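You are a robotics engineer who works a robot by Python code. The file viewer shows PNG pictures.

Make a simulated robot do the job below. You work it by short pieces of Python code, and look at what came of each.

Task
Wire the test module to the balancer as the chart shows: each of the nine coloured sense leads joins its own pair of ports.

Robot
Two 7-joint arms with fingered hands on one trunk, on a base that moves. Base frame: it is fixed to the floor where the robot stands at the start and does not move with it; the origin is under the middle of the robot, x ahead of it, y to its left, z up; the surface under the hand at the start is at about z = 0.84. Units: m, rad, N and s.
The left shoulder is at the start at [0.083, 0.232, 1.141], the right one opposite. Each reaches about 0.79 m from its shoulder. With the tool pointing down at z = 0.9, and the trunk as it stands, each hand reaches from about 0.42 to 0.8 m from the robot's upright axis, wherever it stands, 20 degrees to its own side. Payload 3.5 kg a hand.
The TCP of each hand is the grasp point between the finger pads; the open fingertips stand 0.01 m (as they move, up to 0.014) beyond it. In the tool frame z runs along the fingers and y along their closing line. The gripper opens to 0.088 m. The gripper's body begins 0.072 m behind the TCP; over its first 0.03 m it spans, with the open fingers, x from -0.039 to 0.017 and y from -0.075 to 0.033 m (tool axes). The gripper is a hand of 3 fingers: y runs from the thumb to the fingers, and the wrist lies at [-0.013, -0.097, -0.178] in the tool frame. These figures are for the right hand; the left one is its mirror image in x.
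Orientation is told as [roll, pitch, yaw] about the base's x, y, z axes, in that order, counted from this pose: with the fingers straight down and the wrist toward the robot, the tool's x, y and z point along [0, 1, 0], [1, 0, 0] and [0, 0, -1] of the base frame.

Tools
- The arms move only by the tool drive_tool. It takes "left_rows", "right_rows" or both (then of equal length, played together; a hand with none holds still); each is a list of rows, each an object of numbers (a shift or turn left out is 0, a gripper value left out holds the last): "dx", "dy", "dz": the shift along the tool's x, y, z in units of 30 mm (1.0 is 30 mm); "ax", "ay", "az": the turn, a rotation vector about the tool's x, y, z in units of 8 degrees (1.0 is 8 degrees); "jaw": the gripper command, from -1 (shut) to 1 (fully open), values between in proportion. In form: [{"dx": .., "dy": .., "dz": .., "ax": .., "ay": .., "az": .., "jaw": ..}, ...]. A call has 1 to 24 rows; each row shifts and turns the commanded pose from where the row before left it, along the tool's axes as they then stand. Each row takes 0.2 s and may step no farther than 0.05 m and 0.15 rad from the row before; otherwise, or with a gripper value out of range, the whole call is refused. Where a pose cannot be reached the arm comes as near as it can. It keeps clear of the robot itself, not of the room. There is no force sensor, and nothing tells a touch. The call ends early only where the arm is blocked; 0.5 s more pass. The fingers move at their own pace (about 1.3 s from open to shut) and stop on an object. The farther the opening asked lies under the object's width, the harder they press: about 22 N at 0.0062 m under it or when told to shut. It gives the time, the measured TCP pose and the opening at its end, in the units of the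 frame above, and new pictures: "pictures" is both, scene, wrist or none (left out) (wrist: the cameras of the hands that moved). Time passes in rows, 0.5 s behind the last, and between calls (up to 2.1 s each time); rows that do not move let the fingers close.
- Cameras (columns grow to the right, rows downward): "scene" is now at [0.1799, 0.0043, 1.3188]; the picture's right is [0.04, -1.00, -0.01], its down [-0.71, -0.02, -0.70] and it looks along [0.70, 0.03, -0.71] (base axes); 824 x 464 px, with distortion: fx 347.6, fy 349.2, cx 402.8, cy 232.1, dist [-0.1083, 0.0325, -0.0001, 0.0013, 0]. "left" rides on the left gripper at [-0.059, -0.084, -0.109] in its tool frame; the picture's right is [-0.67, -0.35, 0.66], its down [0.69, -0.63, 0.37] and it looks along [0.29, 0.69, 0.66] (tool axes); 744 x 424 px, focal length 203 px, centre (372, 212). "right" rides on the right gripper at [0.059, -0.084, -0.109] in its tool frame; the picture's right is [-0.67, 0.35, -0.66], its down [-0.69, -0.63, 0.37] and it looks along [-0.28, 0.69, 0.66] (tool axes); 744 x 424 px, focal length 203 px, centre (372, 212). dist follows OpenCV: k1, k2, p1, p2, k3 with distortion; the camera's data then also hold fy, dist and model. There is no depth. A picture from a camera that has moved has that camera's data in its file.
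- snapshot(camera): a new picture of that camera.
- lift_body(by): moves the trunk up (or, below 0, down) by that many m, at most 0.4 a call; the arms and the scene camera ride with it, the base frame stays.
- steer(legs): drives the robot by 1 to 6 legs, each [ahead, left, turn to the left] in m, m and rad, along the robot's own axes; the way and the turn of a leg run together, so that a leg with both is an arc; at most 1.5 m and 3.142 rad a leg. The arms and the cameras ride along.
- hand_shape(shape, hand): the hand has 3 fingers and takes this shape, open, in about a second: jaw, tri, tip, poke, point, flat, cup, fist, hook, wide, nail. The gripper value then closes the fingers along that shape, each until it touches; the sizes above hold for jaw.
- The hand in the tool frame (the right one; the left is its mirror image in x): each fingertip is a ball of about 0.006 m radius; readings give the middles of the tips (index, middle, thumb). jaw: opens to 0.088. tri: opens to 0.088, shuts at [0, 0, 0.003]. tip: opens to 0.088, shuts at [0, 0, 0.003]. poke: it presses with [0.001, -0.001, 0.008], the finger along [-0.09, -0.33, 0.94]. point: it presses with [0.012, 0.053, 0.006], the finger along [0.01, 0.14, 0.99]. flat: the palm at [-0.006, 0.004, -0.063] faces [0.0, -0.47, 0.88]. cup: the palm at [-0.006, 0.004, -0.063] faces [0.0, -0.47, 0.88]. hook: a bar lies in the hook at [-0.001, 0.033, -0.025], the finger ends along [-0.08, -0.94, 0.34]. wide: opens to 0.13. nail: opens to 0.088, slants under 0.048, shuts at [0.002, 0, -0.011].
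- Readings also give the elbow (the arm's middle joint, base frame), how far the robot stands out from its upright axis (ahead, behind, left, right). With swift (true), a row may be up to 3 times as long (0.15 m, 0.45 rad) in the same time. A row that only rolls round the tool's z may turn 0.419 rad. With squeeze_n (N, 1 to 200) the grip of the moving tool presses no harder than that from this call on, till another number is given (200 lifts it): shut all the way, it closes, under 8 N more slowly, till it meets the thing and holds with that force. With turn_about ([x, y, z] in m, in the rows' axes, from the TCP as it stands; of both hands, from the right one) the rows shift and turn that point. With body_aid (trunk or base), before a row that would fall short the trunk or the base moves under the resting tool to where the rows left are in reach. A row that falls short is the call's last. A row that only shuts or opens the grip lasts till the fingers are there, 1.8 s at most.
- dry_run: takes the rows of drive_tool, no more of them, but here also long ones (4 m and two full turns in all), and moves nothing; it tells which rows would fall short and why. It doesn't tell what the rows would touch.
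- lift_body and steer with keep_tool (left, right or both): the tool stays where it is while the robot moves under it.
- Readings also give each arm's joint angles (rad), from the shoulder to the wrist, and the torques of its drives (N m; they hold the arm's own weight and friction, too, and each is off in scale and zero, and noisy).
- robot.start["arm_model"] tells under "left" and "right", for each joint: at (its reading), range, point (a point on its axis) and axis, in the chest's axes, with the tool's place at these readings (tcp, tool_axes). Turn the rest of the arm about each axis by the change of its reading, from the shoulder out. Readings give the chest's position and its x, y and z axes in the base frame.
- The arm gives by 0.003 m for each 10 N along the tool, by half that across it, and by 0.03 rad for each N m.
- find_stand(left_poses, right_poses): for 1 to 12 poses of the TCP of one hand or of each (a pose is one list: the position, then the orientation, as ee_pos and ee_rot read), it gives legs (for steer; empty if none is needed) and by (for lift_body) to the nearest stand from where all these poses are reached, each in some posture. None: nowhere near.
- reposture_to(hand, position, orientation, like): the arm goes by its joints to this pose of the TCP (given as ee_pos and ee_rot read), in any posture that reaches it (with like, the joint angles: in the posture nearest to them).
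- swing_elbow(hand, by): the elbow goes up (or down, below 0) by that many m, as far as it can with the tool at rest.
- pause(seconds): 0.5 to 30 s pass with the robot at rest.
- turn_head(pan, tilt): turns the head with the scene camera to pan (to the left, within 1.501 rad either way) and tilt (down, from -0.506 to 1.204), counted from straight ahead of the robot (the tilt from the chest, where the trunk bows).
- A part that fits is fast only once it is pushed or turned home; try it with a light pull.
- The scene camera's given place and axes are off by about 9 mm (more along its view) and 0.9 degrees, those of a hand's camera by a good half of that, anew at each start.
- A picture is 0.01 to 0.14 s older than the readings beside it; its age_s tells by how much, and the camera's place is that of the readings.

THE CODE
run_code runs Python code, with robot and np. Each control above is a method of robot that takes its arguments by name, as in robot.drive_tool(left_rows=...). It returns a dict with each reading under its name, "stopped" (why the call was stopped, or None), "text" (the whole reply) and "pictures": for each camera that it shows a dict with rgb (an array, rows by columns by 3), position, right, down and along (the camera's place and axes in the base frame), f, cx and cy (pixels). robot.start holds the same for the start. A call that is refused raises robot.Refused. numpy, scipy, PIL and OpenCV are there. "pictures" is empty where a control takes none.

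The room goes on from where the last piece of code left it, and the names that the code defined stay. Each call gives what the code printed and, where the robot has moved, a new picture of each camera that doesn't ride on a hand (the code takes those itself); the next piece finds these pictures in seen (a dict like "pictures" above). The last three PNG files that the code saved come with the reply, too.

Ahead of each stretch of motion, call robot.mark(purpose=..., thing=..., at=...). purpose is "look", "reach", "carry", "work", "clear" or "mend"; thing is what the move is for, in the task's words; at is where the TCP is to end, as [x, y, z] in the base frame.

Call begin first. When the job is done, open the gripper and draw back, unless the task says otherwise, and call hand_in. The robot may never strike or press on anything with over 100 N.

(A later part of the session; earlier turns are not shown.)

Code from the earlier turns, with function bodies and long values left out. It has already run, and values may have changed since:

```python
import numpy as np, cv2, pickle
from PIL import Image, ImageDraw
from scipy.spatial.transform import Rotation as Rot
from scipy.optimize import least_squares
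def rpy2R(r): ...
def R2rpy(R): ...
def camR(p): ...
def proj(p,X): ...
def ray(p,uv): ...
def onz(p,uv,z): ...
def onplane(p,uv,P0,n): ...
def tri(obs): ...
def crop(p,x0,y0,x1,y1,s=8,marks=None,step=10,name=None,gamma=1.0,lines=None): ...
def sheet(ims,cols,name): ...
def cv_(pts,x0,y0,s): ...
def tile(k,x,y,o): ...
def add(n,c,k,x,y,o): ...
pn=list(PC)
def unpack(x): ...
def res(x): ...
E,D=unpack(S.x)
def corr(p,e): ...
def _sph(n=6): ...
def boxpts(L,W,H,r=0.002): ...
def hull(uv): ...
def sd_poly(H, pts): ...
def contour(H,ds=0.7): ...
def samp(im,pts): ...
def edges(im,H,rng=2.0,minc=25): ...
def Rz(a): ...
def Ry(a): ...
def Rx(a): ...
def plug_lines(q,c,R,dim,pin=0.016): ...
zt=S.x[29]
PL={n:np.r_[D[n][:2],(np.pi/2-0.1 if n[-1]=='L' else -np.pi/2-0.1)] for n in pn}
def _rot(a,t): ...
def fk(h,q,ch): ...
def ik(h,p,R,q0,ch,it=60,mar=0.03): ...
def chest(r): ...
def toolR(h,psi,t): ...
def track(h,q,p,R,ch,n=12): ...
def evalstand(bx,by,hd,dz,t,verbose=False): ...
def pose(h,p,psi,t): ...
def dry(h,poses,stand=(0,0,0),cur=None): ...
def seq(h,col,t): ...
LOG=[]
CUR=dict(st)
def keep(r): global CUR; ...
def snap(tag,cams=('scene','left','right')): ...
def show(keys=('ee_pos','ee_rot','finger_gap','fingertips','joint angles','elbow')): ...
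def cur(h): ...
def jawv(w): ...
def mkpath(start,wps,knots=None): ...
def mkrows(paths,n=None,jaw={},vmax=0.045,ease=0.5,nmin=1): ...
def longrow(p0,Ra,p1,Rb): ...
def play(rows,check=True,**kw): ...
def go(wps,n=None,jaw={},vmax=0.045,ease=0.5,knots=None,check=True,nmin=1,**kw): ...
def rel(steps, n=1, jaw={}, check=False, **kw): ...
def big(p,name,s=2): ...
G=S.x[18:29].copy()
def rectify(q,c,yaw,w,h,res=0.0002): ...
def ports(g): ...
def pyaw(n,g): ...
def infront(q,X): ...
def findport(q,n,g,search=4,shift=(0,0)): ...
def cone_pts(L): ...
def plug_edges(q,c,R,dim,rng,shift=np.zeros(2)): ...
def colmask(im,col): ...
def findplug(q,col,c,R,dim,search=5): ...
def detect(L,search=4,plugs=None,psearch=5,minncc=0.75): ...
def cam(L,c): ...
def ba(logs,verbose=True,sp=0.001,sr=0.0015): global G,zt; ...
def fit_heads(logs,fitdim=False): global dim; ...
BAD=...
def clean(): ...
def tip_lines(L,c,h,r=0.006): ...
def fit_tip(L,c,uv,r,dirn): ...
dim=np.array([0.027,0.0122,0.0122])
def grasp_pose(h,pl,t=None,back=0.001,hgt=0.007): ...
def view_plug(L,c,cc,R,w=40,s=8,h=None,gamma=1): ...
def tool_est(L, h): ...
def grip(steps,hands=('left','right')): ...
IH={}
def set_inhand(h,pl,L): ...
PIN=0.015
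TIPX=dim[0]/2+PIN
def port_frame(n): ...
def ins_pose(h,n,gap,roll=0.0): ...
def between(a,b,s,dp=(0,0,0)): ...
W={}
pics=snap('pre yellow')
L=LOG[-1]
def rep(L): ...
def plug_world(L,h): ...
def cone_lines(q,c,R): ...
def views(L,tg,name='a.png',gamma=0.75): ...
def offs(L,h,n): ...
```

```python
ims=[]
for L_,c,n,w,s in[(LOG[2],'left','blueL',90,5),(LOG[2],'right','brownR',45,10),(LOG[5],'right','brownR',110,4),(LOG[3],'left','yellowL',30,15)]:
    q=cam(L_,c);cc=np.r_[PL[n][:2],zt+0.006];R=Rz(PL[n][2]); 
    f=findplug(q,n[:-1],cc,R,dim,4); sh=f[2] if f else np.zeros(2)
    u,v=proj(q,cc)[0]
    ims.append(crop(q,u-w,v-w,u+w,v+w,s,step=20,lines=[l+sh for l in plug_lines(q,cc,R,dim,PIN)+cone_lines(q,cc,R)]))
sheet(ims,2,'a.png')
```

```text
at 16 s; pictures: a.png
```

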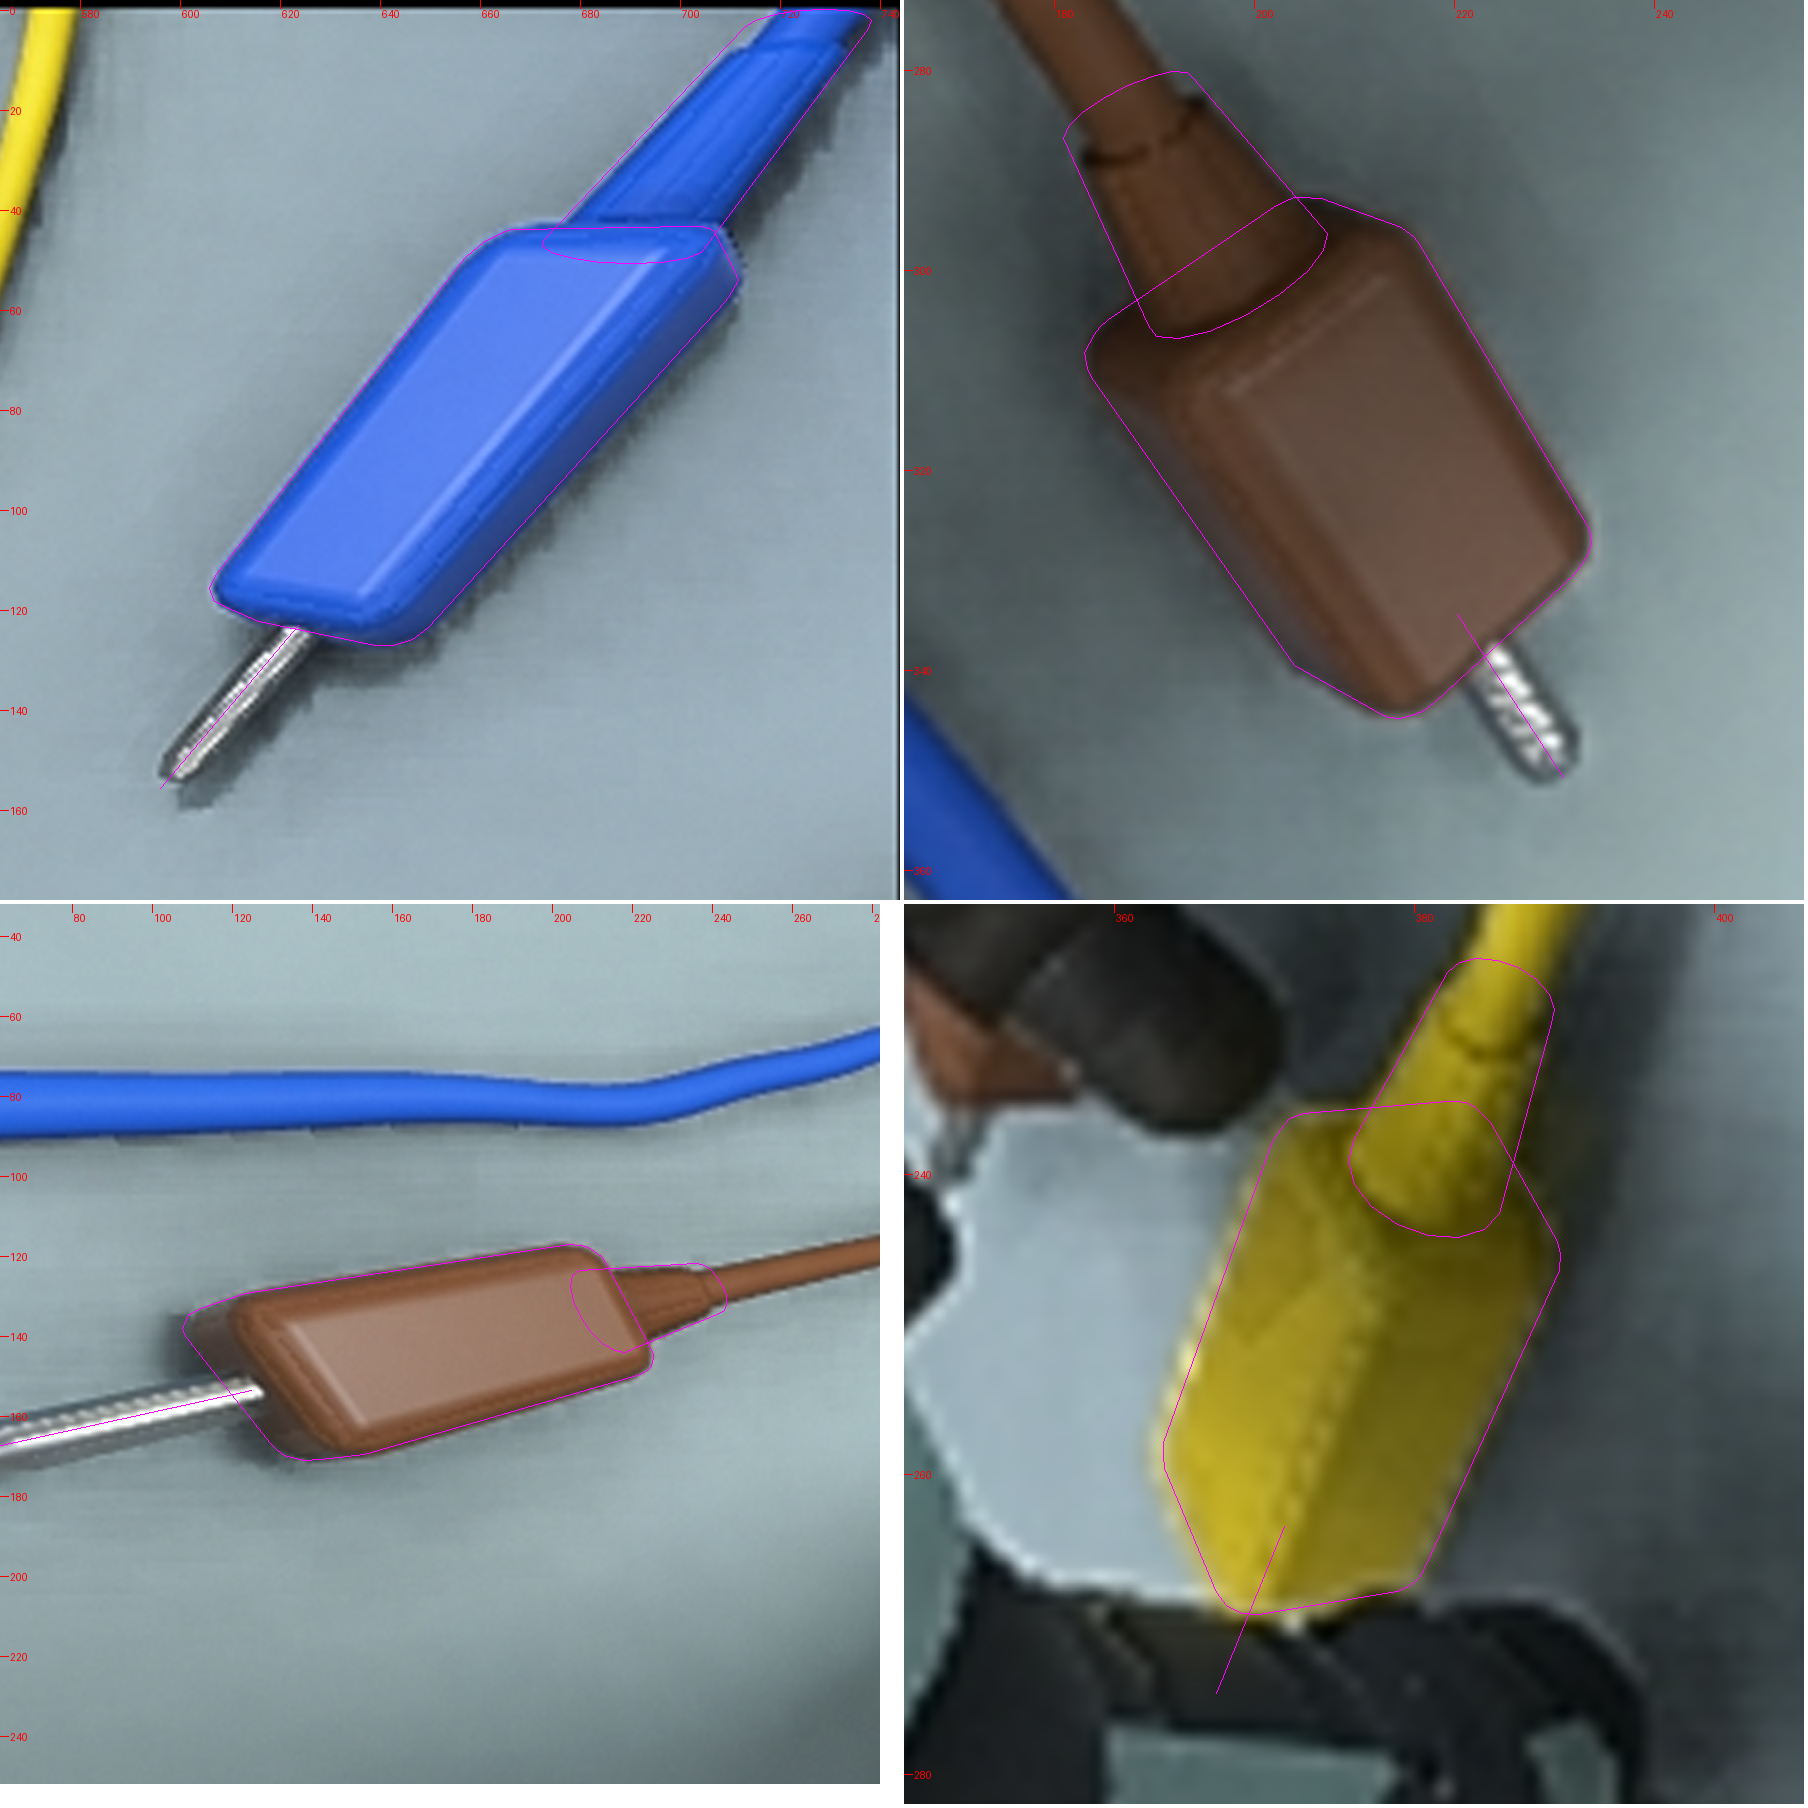

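```python
lib7=r'''
PIN=0.014; TIPX=0.0135+PIN
def cone_pts(L):
    th=np.linspace(0,2*np.pi,16,endpoint=False)
    return np.vstack([np.c_[np.full(16,-L/2-a),r*np.cos(th),r*np.sin(th)] for a,r in((0,0.0038),(0.010,0.0026))])
def chroma(v,col):
    r,g,b=v[...,0],v[...,1],v[...,2]
    return {'yellow':(r+g)/2-b,'red':r-(g+b)/2,'orange':r-b,'brown':r-(g+b)/2,'green':g-(r+b)/2,'blue':b-(r+g)/2,'purple':(r+b)/2-g,'white':(r+g+b)/3,'black':-(r+g+b)/3}[col]
def side_edges(q,col,c,R,rng,occ=None,minc=10):
    HB=hull(proj(q,boxpts(*dim)@R.T+c)); HC=hull(proj(q,cone_pts(dim[0])@R.T+c)); out=[]
    cab=proj(q,[c-R[:,0]*(0.0235+a) for a in np.linspace(0,0.004,5)]); sc=q['f']/((c-q['position'])@q['along'])
    for k,(H,O) in enumerate(((HB,HC),(HC,HB))):
        pts,n=contour(H,0.6); ok=sd_poly(O,pts)>0.7
        ok&=np.linalg.norm(pts[:,None]-cab[None],axis=2).min(1)>0.0029*sc
        if occ is not None: ok&=~occ(pts)
        t=np.arange(-rng-2,rng+2.01,0.25); E_=[]
        for p,nn in zip(pts[ok],n[ok]):
            Sx=samp(q['rgb'],p+nn*t[:,None]); ch=chroma(Sx,col)
            dc=ch[:-8]-ch[8:]; tt=t[4:-4]
            d=np.linalg.norm(Sx[6:-2]-Sx[2:-6],axis=1) if col not in('white','black') else abs(ch[6:-2]-ch[2:-6])
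            if col=='black': dc=abs(dc)
            w=np.maximum(dc,0)*d*np.exp(-0.5*(tt/rng)**2); j=w.argmax()
            if dc[j]<minc or j==0 or j==len(tt)-1: continue
            a=max(0,j-4);b=min(len(tt),j+5); dd=(np.maximum(dc,0)*d)[a:b]; dd=np.maximum(dd-0.5*dd.max(),0)
            E_.append(p+nn*(dd@tt[a:b]/dd.sum()))
        out.append(np.array(E_).reshape(-1,2))
    return out
def occluder(L,h,c):
    q=cam(L,c); p,R=tool_est(L,h); m=1 if h=='right' else -1
    caps=[((0,-0.0105,0.002),(0,-0.030,-0.012),0.0068),((0,-0.030,-0.012),(0,-0.036,-0.04),0.0095),((0,0.0105,0.002),(0,0.021,-0.018),0.0062),((0,0.021,-0.018),(0,0.028,-0.045),0.0075)]
    if c==h: caps=caps[:2]
    elif c!='scene': caps=caps[2:]
    else: caps=[((0,-0.03,-0.06),(0,0.012,-0.055),0.019)]+[caps[0],caps[2]]
    X=np.array([p+R@(np.array(a)+(np.array(b)-a)*s) for a,b,r in caps for s in np.linspace(0,1,12)]); rr=np.repeat([r for a,b,r in caps],12)
    pc=p+R@IH[h][0]; dep=(X-q['position'])@q['along']; U=proj(q,X); rp=rr*q['f']/dep
    if c=='scene':
        k=np.linalg.norm(X-q['position'],axis=1)<np.linalg.norm(pc-q['position'])-0.002; U,rp=U[k],rp[k]
    f=lambda pts:(np.linalg.norm(pts[:,None]-U[None],axis=2)-rp[None]).min(1)<0.5
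    return f
def fit_inhand(L,h,col,prior=None,cams=None,sig=(0.0015,0.0006,0.0015,3,5,2.0),pin=None,rngs=(2.5,1.5,1.2,1.2),upd=True):
    p,Rt=tool_est(L,h); pr=prior or IH[h]; c0,Ra=p+Rt@pr[0],Rt@pr[1]
    cams=cams or [c for c in L['pics']]; Qs={c:cam(L,c) for c in cams}; oc={c:occluder(L,h,c) for c in cams}
    s=np.r_[sig[:3],np.radians(sig[3:])]
    pose=lambda x:(c0+Ra@x[:3],Ra@Rot.from_rotvec(x[3:]).as_matrix())
    x=np.r_[Ra.T@Rt@(IH[h][0]-pr[0]),Rot.from_matrix(pr[1].T@IH[h][1]).as_rotvec()]; B=boxpts(*dim);C=cone_pts(dim[0])
    for rng in rngs:
        cc,R=pose(x); ED={c:side_edges(Qs[c],col,cc,R,rng*(1 if c==h else 0.8),oc[c]) for c in cams}
        def res(x):
            cc,R=pose(x); r=[x/s]
            for c in cams:
                for Pm,e in zip((B,C),ED[c]):
                    if len(e): 
                        d=sd_poly(hull(proj(Qs[c],Pm@R.T+cc)),e)/0.3
                        r.append(np.sign(d)*np.sqrt(np.log1p(d*d))*0.55)
            if pin:
                for c,uv,a in pin: r.append((proj(Qs[c],cc+R[:,0]*a)[0]-uv)/np.array([0.3,1.0]))
            return np.concatenate(r)
        o=least_squares(res,x,x_scale=s); x=o.x
    cc,R=pose(x); cov=np.linalg.inv(o.jac.T@o.jac); J=np.array([[0,1,0,0,0,TIPX],[0,0,1,0,-TIPX,0]])
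    print(h,'fit d(mm)',np.round(x[:3]*1000,2),'roll,pitch-down,yaw',np.round(np.degrees(x[3:]),1),'tip sd',np.round(1000*np.sqrt(np.diag(J@cov@J.T)),2),{c:[len(e) for e in ED[c]] for c in cams})
    if upd: IH[h]=(Rt.T@(cc-p),Rt.T@R)
    L.setdefault('ed',{})[h]=ED
def views(L,tg,name='a.png',gamma=0.75,ed=True):
    ims=[]
    for h,n in tg.items():
        cc,R=plug_world(L,h)
        for c in(h,'scene','right' if h=='left' else 'left'):
            if c not in L['pics']: continue
            q=cam(L,c);u,v=proj(q,cc+R[:,0]*0.006)[0]; w,s=(36,8) if c==h else (18,16)
            x0,y0=int(round(u-w)),int(round(v-w))
            I=crop(q,x0,y0,x0+2*w,y0+2*w,s,step=10,lines=plug_lines(q,cc,R,dim,PIN)+cone_lines(q,cc,R),marks=proj(q,ports(G)[n]) if n else None,gamma=gamma)
            if ed and h in L.get('ed',{}) and c in L['ed'][h]:
                Dd=ImageDraw.Draw(I)
                for e in np.vstack(L['ed'][h][c]): a,b=(e[0]-x0)*s,(e[1]-y0)*s; Dd.ellipse([a-1,b-1,a+1,b+1],fill=(0,255,255))
            ims.append(I)
    sheet(ims,3,name)
'''
open('lib7.py','w').write(lib7); exec(lib7)
dim=np.array([0.027,0.0121,0.0121])
IH0=dict(IH)
for h in('left','right'): fit_inhand(L,h,'yellow',IH0[h])
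views(L,{'left':'B4','right':'H'}); offs(L,'left','B4');offs(L,'right','H')
```

```text
left fit d(mm) [-0.6  -0.02 -1.63] roll,pitch-down,yaw [0.  2.9 2.2] tip sd [0.63 0.42] {'scene': [17, 3], 'left': [73, 21], 'right': [45, 13]}
right fit d(mm) [-1.   -0.37  0.39] roll,pitch-down,yaw [ 1.6 -0.8 -1.4] tip sd [0.67 0.46] {'scene': [16, 5], 'left': [45, 16], 'right': [69, 24]}
left B4 tip (in,left,up) mm [-15.24   1.05  -0.5 ] yaw,pitch-up deg [ 2.4  -2.75]
right H tip (in,left,up) mm [-16.03   0.79   0.24] yaw,pitch-up deg [-1.52  1.05]
at 16 s; pictures: a.png
```

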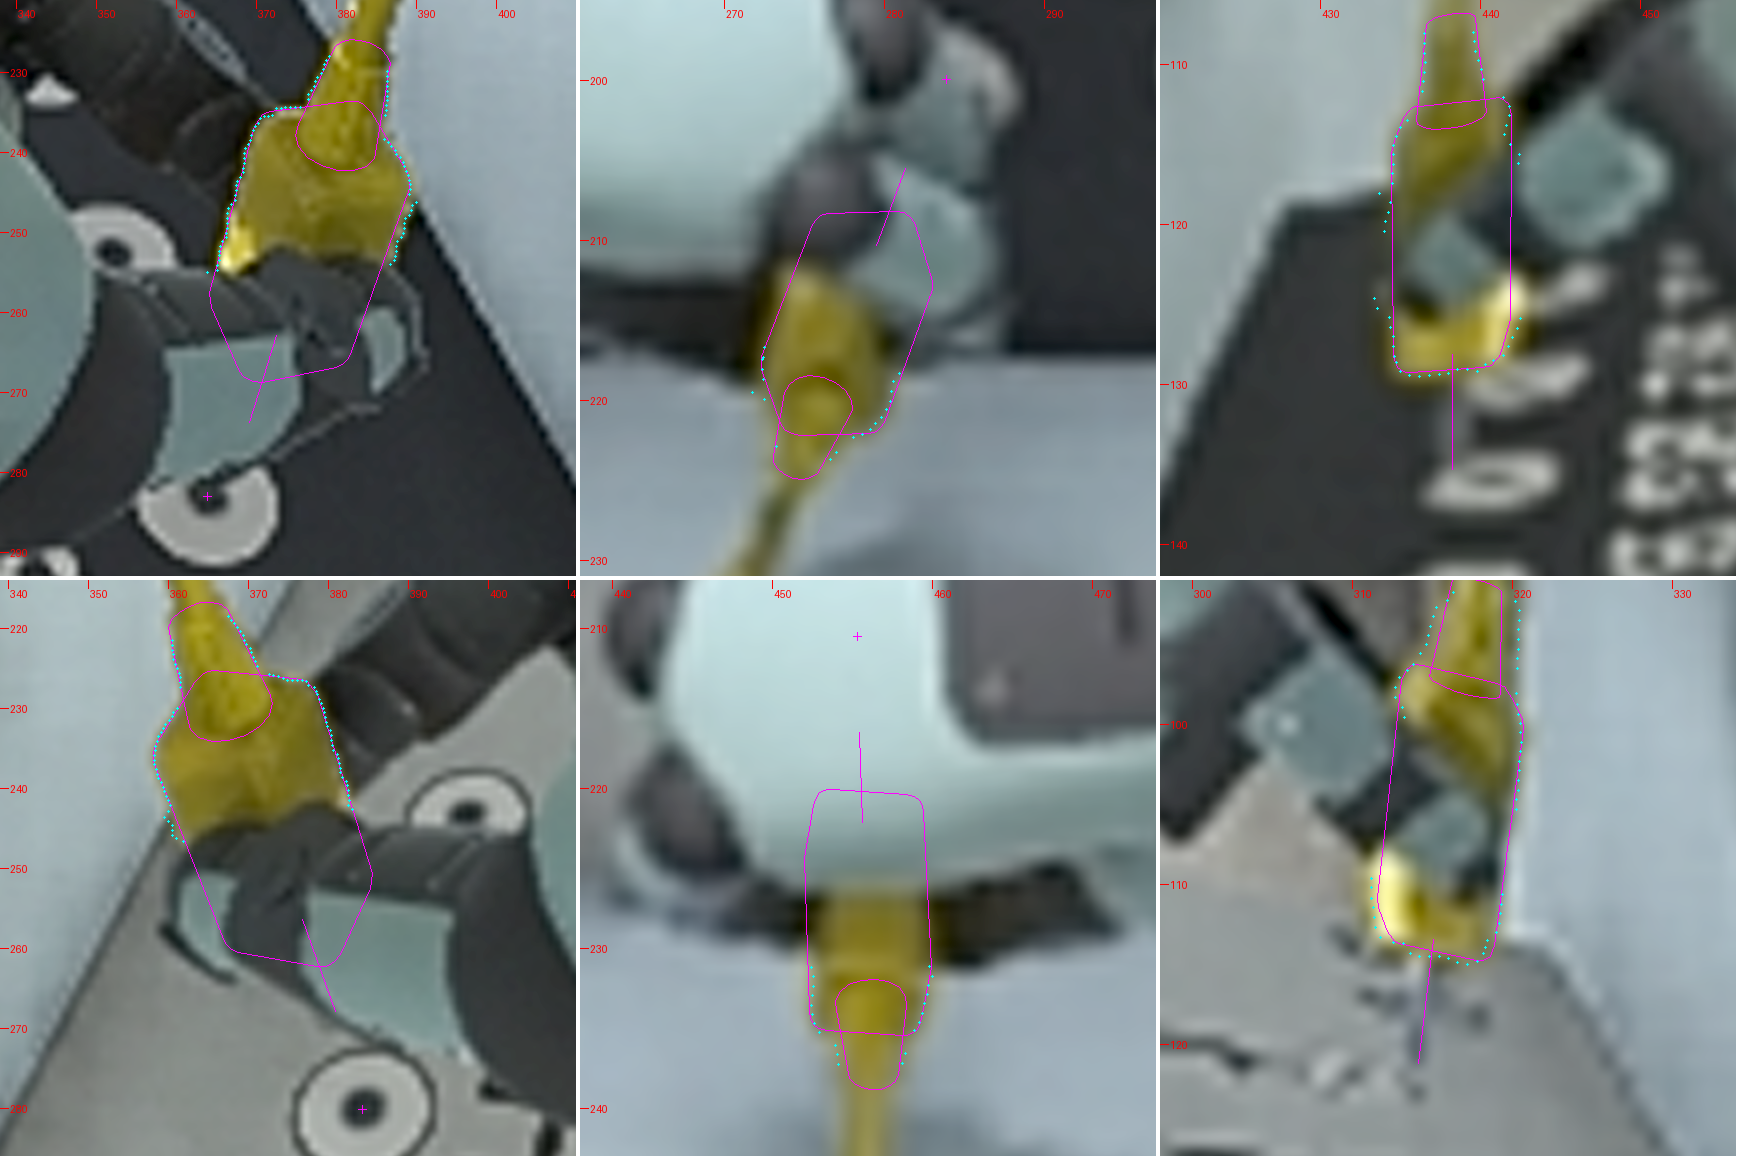

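```python
lib8=r'''
USED=set()
def register(L,cams=None,search=3,minncc=0.8,skip=(),quiet=False):
    L.setdefault('e',{});L.setdefault('po',{});L.setdefault('pl',{});D=ports(G)
    for c in cams or L['pics']:
        L['e'][c]=np.zeros(6)
        for it in range(2):
            q=cam(L,c); po={}
            for n in D:
                if n in USED or n in skip or (c,n) in skip: continue
                f=findport(q,n,G,search if it==0 else 0.75)
                if f and f[1]>minncc: po[n]=f
            L['po'][c]=po;L['pl'].setdefault(c,{})
            if not po: break
            q0=corr(raw(L,c),E[c]); X=np.array([D[n] for n in po]);U=np.array([f[0] for f in po.values()]); w=np.array([0.12 if f[1]>0.88 else 0.25 for f in po.values()])
            sp=0.0008;sr=0.001
            def res(e):
                d=((proj(corr(q0,e),X)-U)/w[:,None]).ravel(); return np.r_[np.sign(d)*2*np.sqrt(np.log1p(d*d/4)),e[:3]/sp,e[3:]/sr]
            d0=np.median(U-proj(q0,X),axis=0)
            o=least_squares(lambda e:np.r_[((proj(corr(q0,e),X)-U)/w[:,None]).ravel(),e[:3]/sp,e[3:]/sr],L['e'][c],x_scale=0.001,loss='soft_l1',f_scale=2)
            o=least_squares(res,o.x,x_scale=0.001); L['e'][c]=o.x
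        if not quiet: print(' reg',c,np.round(L['e'][c]*1000,1),' '.join('%s:%.1f'%(n,np.linalg.norm(proj(cam(L,c),D[n])[0]-f[0])) for n,f in L['po'][c].items()))
def servo(L,tg,n=2,ease=0.0,jaw={},**kw):
    # move from the pose that the pictures gave to the target pose
    rows=mkrows({h:mkpath(tool_est(L,h),w if isinstance(w,list) else [w]) for h,w in tg.items()},n,jaw,0.045,ease)
    return play(rows,False,**kw)
def measure(tag,tg,col,fit=True,**kw):
    snap(tag);L=LOG[-1];register(L,**kw)
    for h,n in tg.items():
        if fit: fit_inhand(L,h,col,IH0[h])
        offs(L,h,n)
    views(L,tg); return L
'''
open('lib8.py','w').write(lib8); exec(lib8)
robot.mark(purpose='work',thing='plug the yellow lead into B4 and H',at=[float(v) for v in ins_pose('left','B4',-PIN)[0]])
servo(L,{'left':ins_pose('left','B4',0.003),'right':ins_pose('right','H',0.003)},n=2)
L=measure('near yellow',{'left':'B4','right':'H'},'yellow')
```

```text
reg scene [-0.  -0.   0.1 -0.1  0.1 -0.2] B5:0.0 B6:0.1 B7:0.0 B8:0.0 A:0.0 B:0.0 F:0.3 G:0.1
 reg left [-0.2 -0.1  0.1 -0.   0.7  0.7] B2:0.1 B3:0.0 B5:0.0 B8:0.1
 reg right [-0.5 -1.4  0.8 -1.6  0.5  1.2] B3:0.5 B4:0.1 B5:0.0 B6:0.0 B7:0.1 C:0.1 D:0.1 J:0.3
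left fit d(mm) [-0.56  0.31 -1.41] roll,pitch-down,yaw [-1.7  1.8  1.4] tip sd [0.63 0.44] {'scene': [12, 5], 'left': [76, 21], 'right': [42, 14]}
left B4 tip (in,left,up) mm [-2.53 -0.84 -0.11] yaw,pitch-up deg [-0.78  1.13]
right fit d(mm) [-0.87 -0.53  0.5 ] roll,pitch-down,yaw [ 2.7 -1.6 -0.7] tip sd [0.6  0.43] {'scene': [19, 4], 'left': [43, 15], 'right': [68, 25]}
right H tip (in,left,up) mm [-2.94  0.61  1.69] yaw,pitch-up deg [1.1  0.88]
at 17 s; pictures: scene, a.png
```

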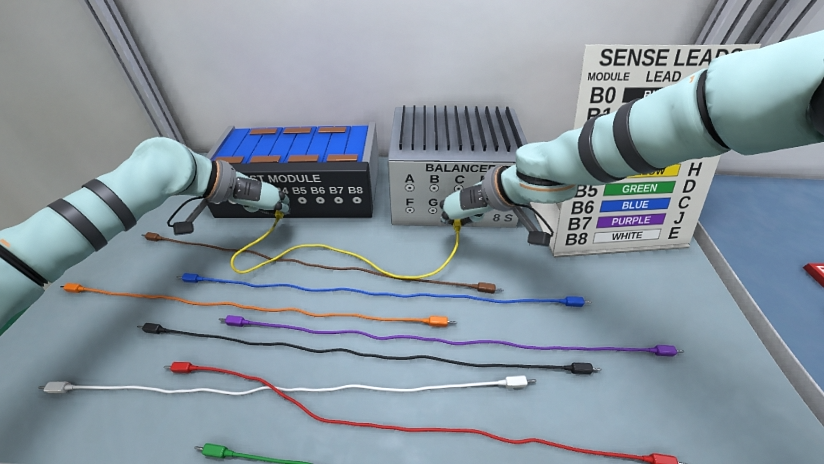

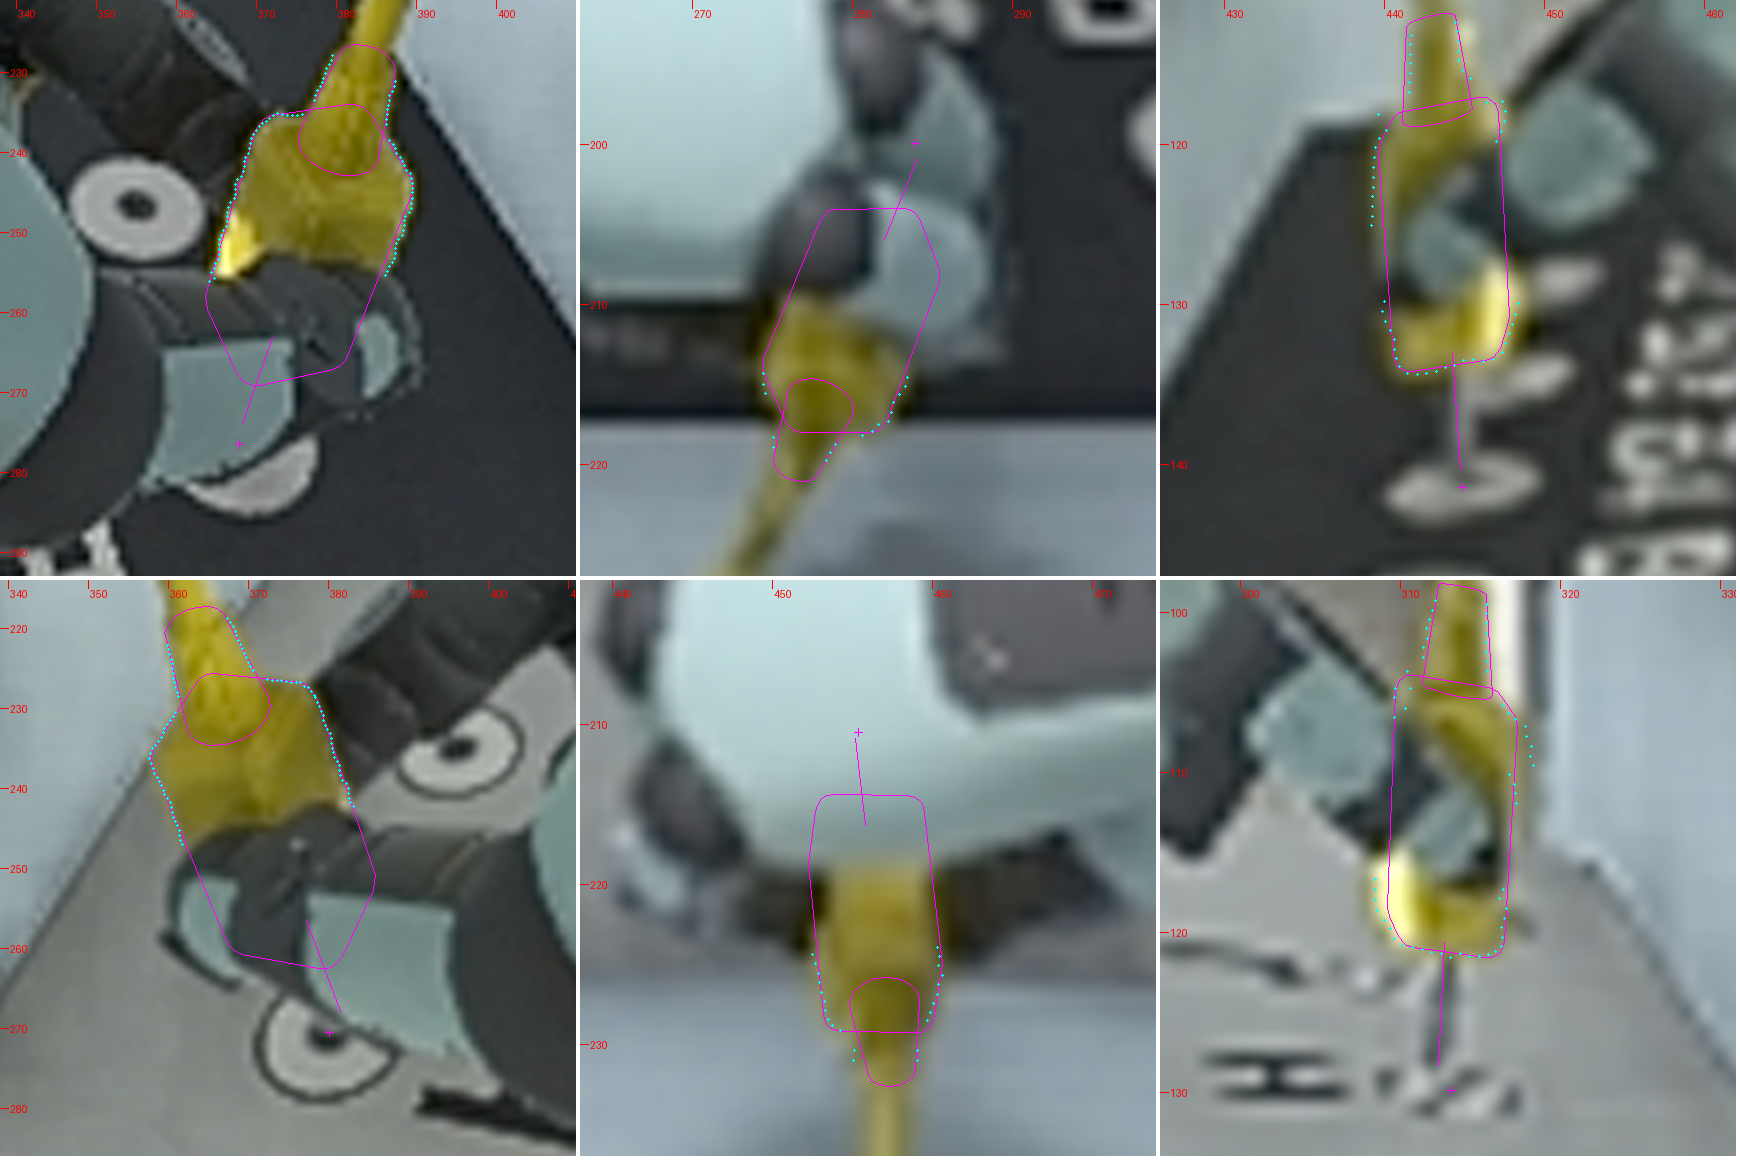

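```python
def push(L,tg,depth,n=3,pre=0.002,**kw):
    rows={}
    for h,nm in tg.items():
        p,R=tool_est(L,h); cc,Rp=plug_world(L,h); c,Rn=port_frame(nm); tip=Rn.T@(cc+Rp[:,0]*TIPX-c)
        x1=max(tip[0],-pre); d1=Rn@np.array([x1-tip[0],-tip[1],-tip[2]]); d2=Rn[:,0]*(depth-x1)/n
        mk=lambda d:dict(zip(('dx','dy','dz'),map(float,R.T@d/0.03)))
        rows[h+'_rows']=[mk(d1)]+[mk(d2) for i in range(n)]
    return play(rows,False,**kw)
TG={'left':'B4','right':'H'}
push(L,TG,0.004,n=3); print(CUR['left_joint torques'],CUR['right_joint torques'],LOG[-1]['rd']['left_joint torques'],LOG[-1]['rd']['right_joint torques'])
L=measure('in4 yellow',TG,'yellow',skip=('B4','H'))
```

```text
[13.66, 5.92, 7.53, 0.7, 0.0, 0.41, -0.11] [11.09, 6.09, 1.03, -3.85, 0.14, 0.23, -0.07] [12.86, 6.64, 7.25, 1.59, 0.21, 0.22, 0.0] [11.05, 5.59, 1.99, -2.66, 0.09, -0.11, -0.06]
 reg scene [-0.1 -0.1  0.3 -0.   0.1  0.3] B0:0.3 B1:0.0 B5:0.0 B6:0.0 B7:0.0 B8:0.0 A:0.0 B:0.1 F:0.0 G:0.1
 reg left [-0.5  0.1 -0.8  0.   0.5  0.6] B2:0.1 B3:0.0 B8:0.1 A:0.1
 reg right [-2.  -0.7  1.9 -1.3  0.2  1.4] B5:0.1 B6:0.1 B7:0.0 B8:0.1 D:0.2 J:0.2
left fit d(mm) [-0.71  0.29 -0.82] roll,pitch-down,yaw [-0.4  2.4 -0.7] tip sd [0.62 0.44] {'scene': [12, 5], 'left': [76, 20], 'right': [43, 15]}
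left B4 tip (in,left,up) mm [ 3.23 -0.07  0.61] yaw,pitch-up deg [-2.91  0.56]
right fit d(mm) [-0.56 -0.52  0.83] roll,pitch-down,yaw [-1.2 -5.1  1.3] tip sd [0.54 0.4 ] {'scene': [20, 5], 'left': [44, 16], 'right': [69, 25]}
right H tip (in,left,up) mm [3.65 0.27 1.05] yaw,pitch-up deg [3.41 4.19]
at 18 s; pictures: scene, a.png
```

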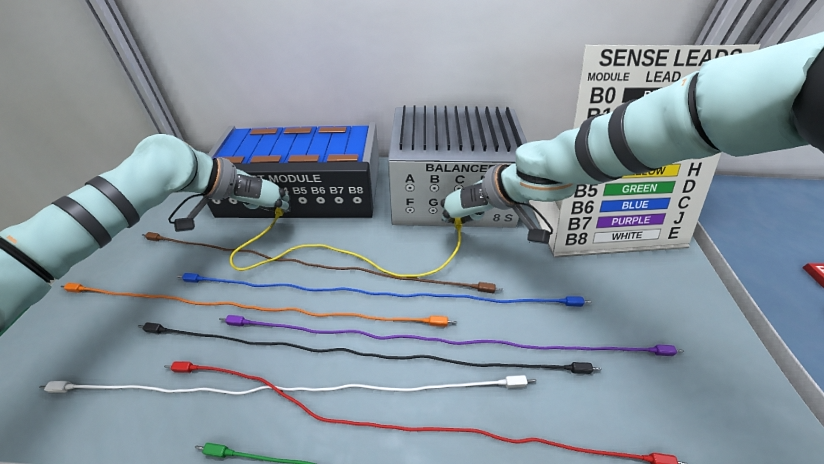

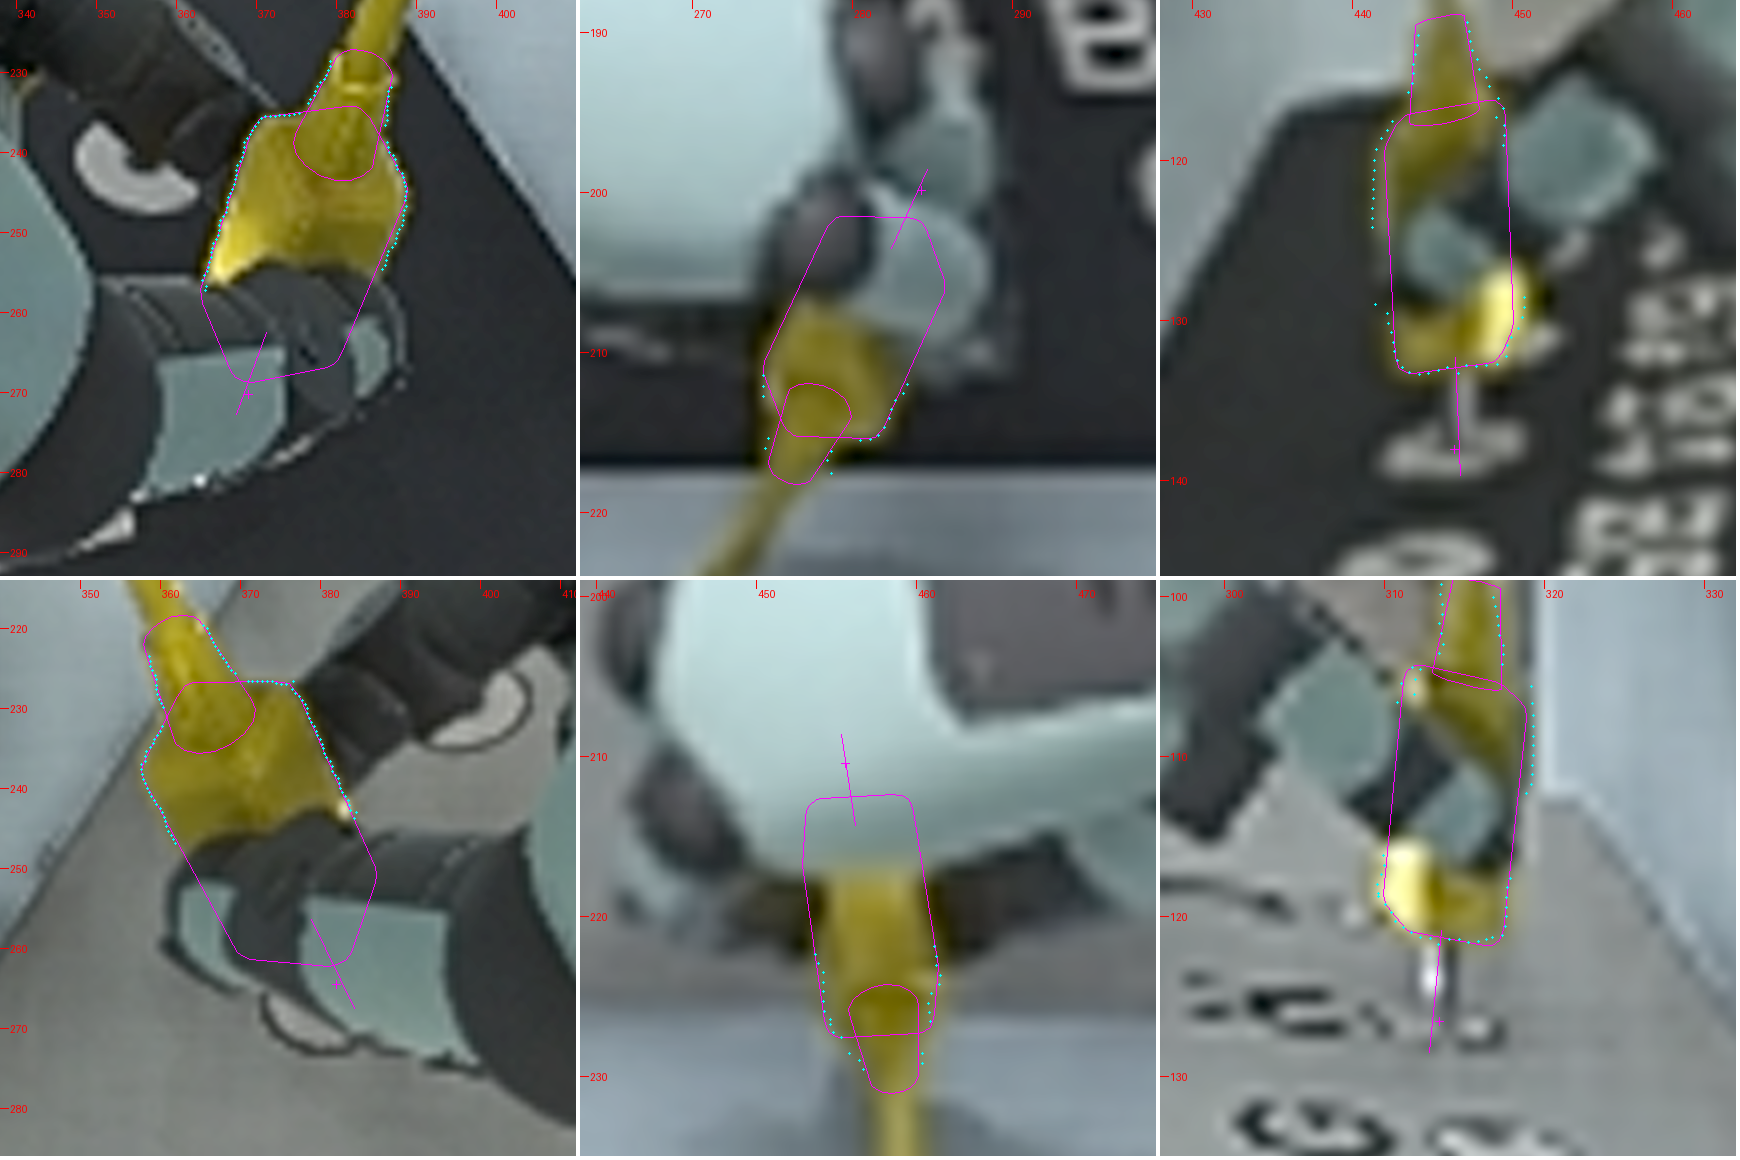

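```python
def home(L,tg,over=0.002,n=4,gain=0.7,**kw):
    rows={}
    for h,nm in tg.items():
        p,R=tool_est(L,h); cc,Rp=plug_world(L,h); c,Rn=port_frame(nm); g=Rn.T@(cc-c)
        d=Rn@np.array([(-0.0135+over)-g[0],-gain*g[1],-gain*g[2]])/n
        rows[h+'_rows']=[dict(zip(('dx','dy','dz'),map(float,R.T@d/0.03))) for i in range(n)]
    return play(rows,False,**kw)
home(L,TG,0.002); print(CUR['left_joint torques'],CUR['right_joint torques'])
L=measure('home yellow',TG,'yellow',skip=('B4','H'))
```

```text
[15.29, 6.09, 8.37, 0.43, -0.22, 0.79, -0.17] [12.02, 8.01, 0.4, -5.51, 0.18, 0.85, -0.32]
 reg scene [-0.1  0.   0.  -0.  -0.   0.1] B0:0.0 B1:0.0 B5:0.1 B6:0.0 B7:0.0 B8:0.0 A:0.0 B:0.0 F:0.1 G:0.1
 reg left [-0.3 -1.2 -0.7  0.4 -0.   0.1] B2:0.0 B3:0.0 B7:0.0 B8:0.0
 reg right [-0.3 -1.   1.4 -0.4 -0.7 -0.2] B5:0.1 B6:0.0 B7:0.0 B8:0.0 D:0.2 J:0.1
left fit d(mm) [-2.01 -0.26 -1.33] roll,pitch-down,yaw [-2.1  1.6  2. ] tip sd [0.65 0.46] {'scene': [16, 5], 'left': [76, 21], 'right': [43, 14]}
left B4 tip (in,left,up) mm [12.08 -0.68  0.59] yaw,pitch-up deg [-0.17  1.14]
right fit d(mm) [-1.63 -0.35  0.46] roll,pitch-down,yaw [ 0.  -1.7  0.1] tip sd [0.58 0.4 ] {'scene': [21, 3], 'left': [43, 16], 'right': [71, 25]}
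right H tip (in,left,up) mm [10.97  0.83  0.44] yaw,pitch-up deg [2.13 0.78]
at 20 s; pictures: scene, a.png
```

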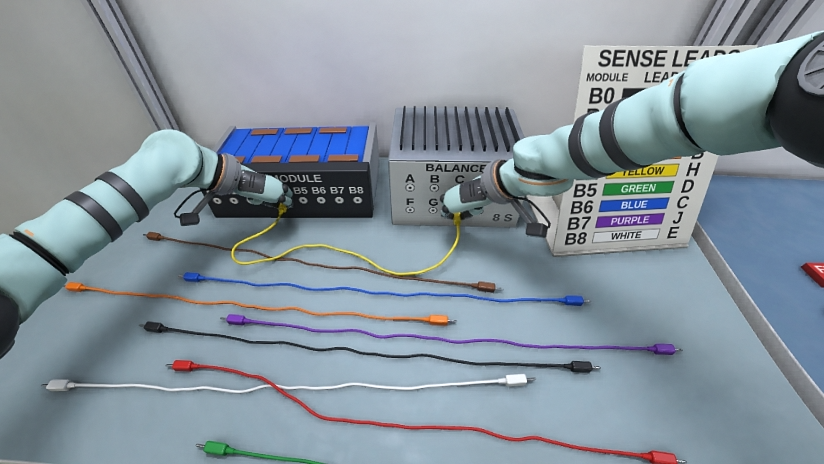

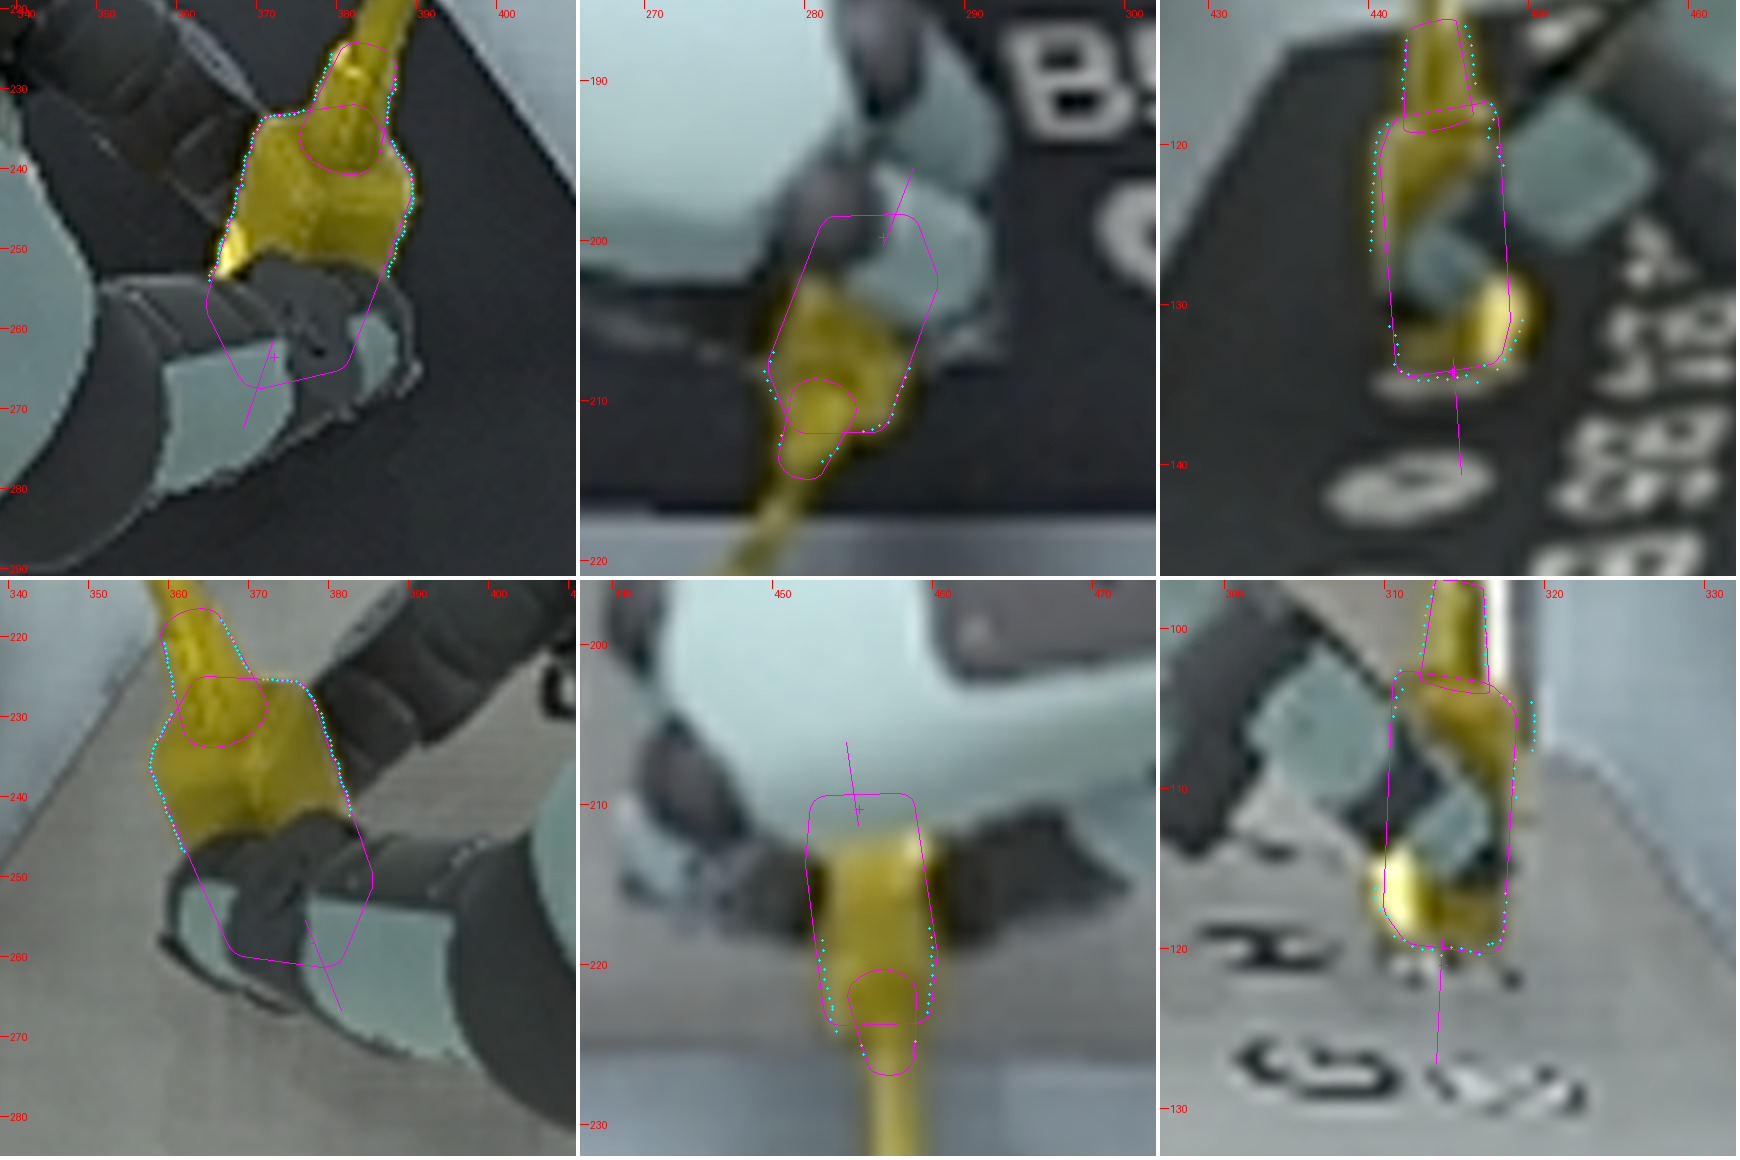

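```python
def axial(tg,d,n=2,**kw):
    return rel({h:port_frame(nm)[1][:,0]*(d[h] if isinstance(d,dict) else d) for h,nm in tg.items()},n=n,**kw)
def tq(): print('torques',CUR['left_joint torques'],CUR['right_joint torques'],'gaps',CUR['left_finger_gap'],CUR['right_finger_gap'])
axial(TG,{'left':0.0035,'right':0.0045},2); tq()
L=measure('home2 yellow',TG,'yellow',skip=('B4','H'))
```

```text
torques [17.47, 6.78, 9.93, -0.99, -0.43, 1.35, -0.4] [12.95, 9.81, 0.04, -6.87, 0.23, 1.33, -0.49] gaps 0.0081 0.0083
 reg scene [-0.1 -0.1  0.4 -0.   0.2  0.2] B0:0.0 B1:0.0 B5:0.0 B6:0.0 B7:0.0 B8:0.0 A:0.0 B:0.0 F:0.1 G:0.0
 reg left [-0.6  1.1 -0.9 -0.3 -0.2  0. ] B2:0.0 B3:0.0 B7:0.0 B8:0.0
 reg right [-0.7 -0.7  0.9 -0.3  0.6  0.8] B5:0.1 B6:0.0 B7:0.0 B8:0.0 D:0.0 J:0.3
left fit d(mm) [-2.7  -0.41 -1.62] roll,pitch-down,yaw [-0.3  2.1  1.6] tip sd [0.71 0.51] {'scene': [18, 5], 'left': [77, 21], 'right': [44, 15]}
left B4 tip (in,left,up) mm [13.11 -0.67  0.57] yaw,pitch-up deg [-0.51  0.69]
right fit d(mm) [-2.16 -0.3   0.47] roll,pitch-down,yaw [-0.1 -1.4 -1.1] tip sd [0.61 0.43] {'scene': [22, 3], 'left': [43, 16], 'right': [70, 26]}
right H tip (in,left,up) mm [14.08  0.26  0.88] yaw,pitch-up deg [0.89 0.47]
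at 20 s; pictures: scene, a.png
```

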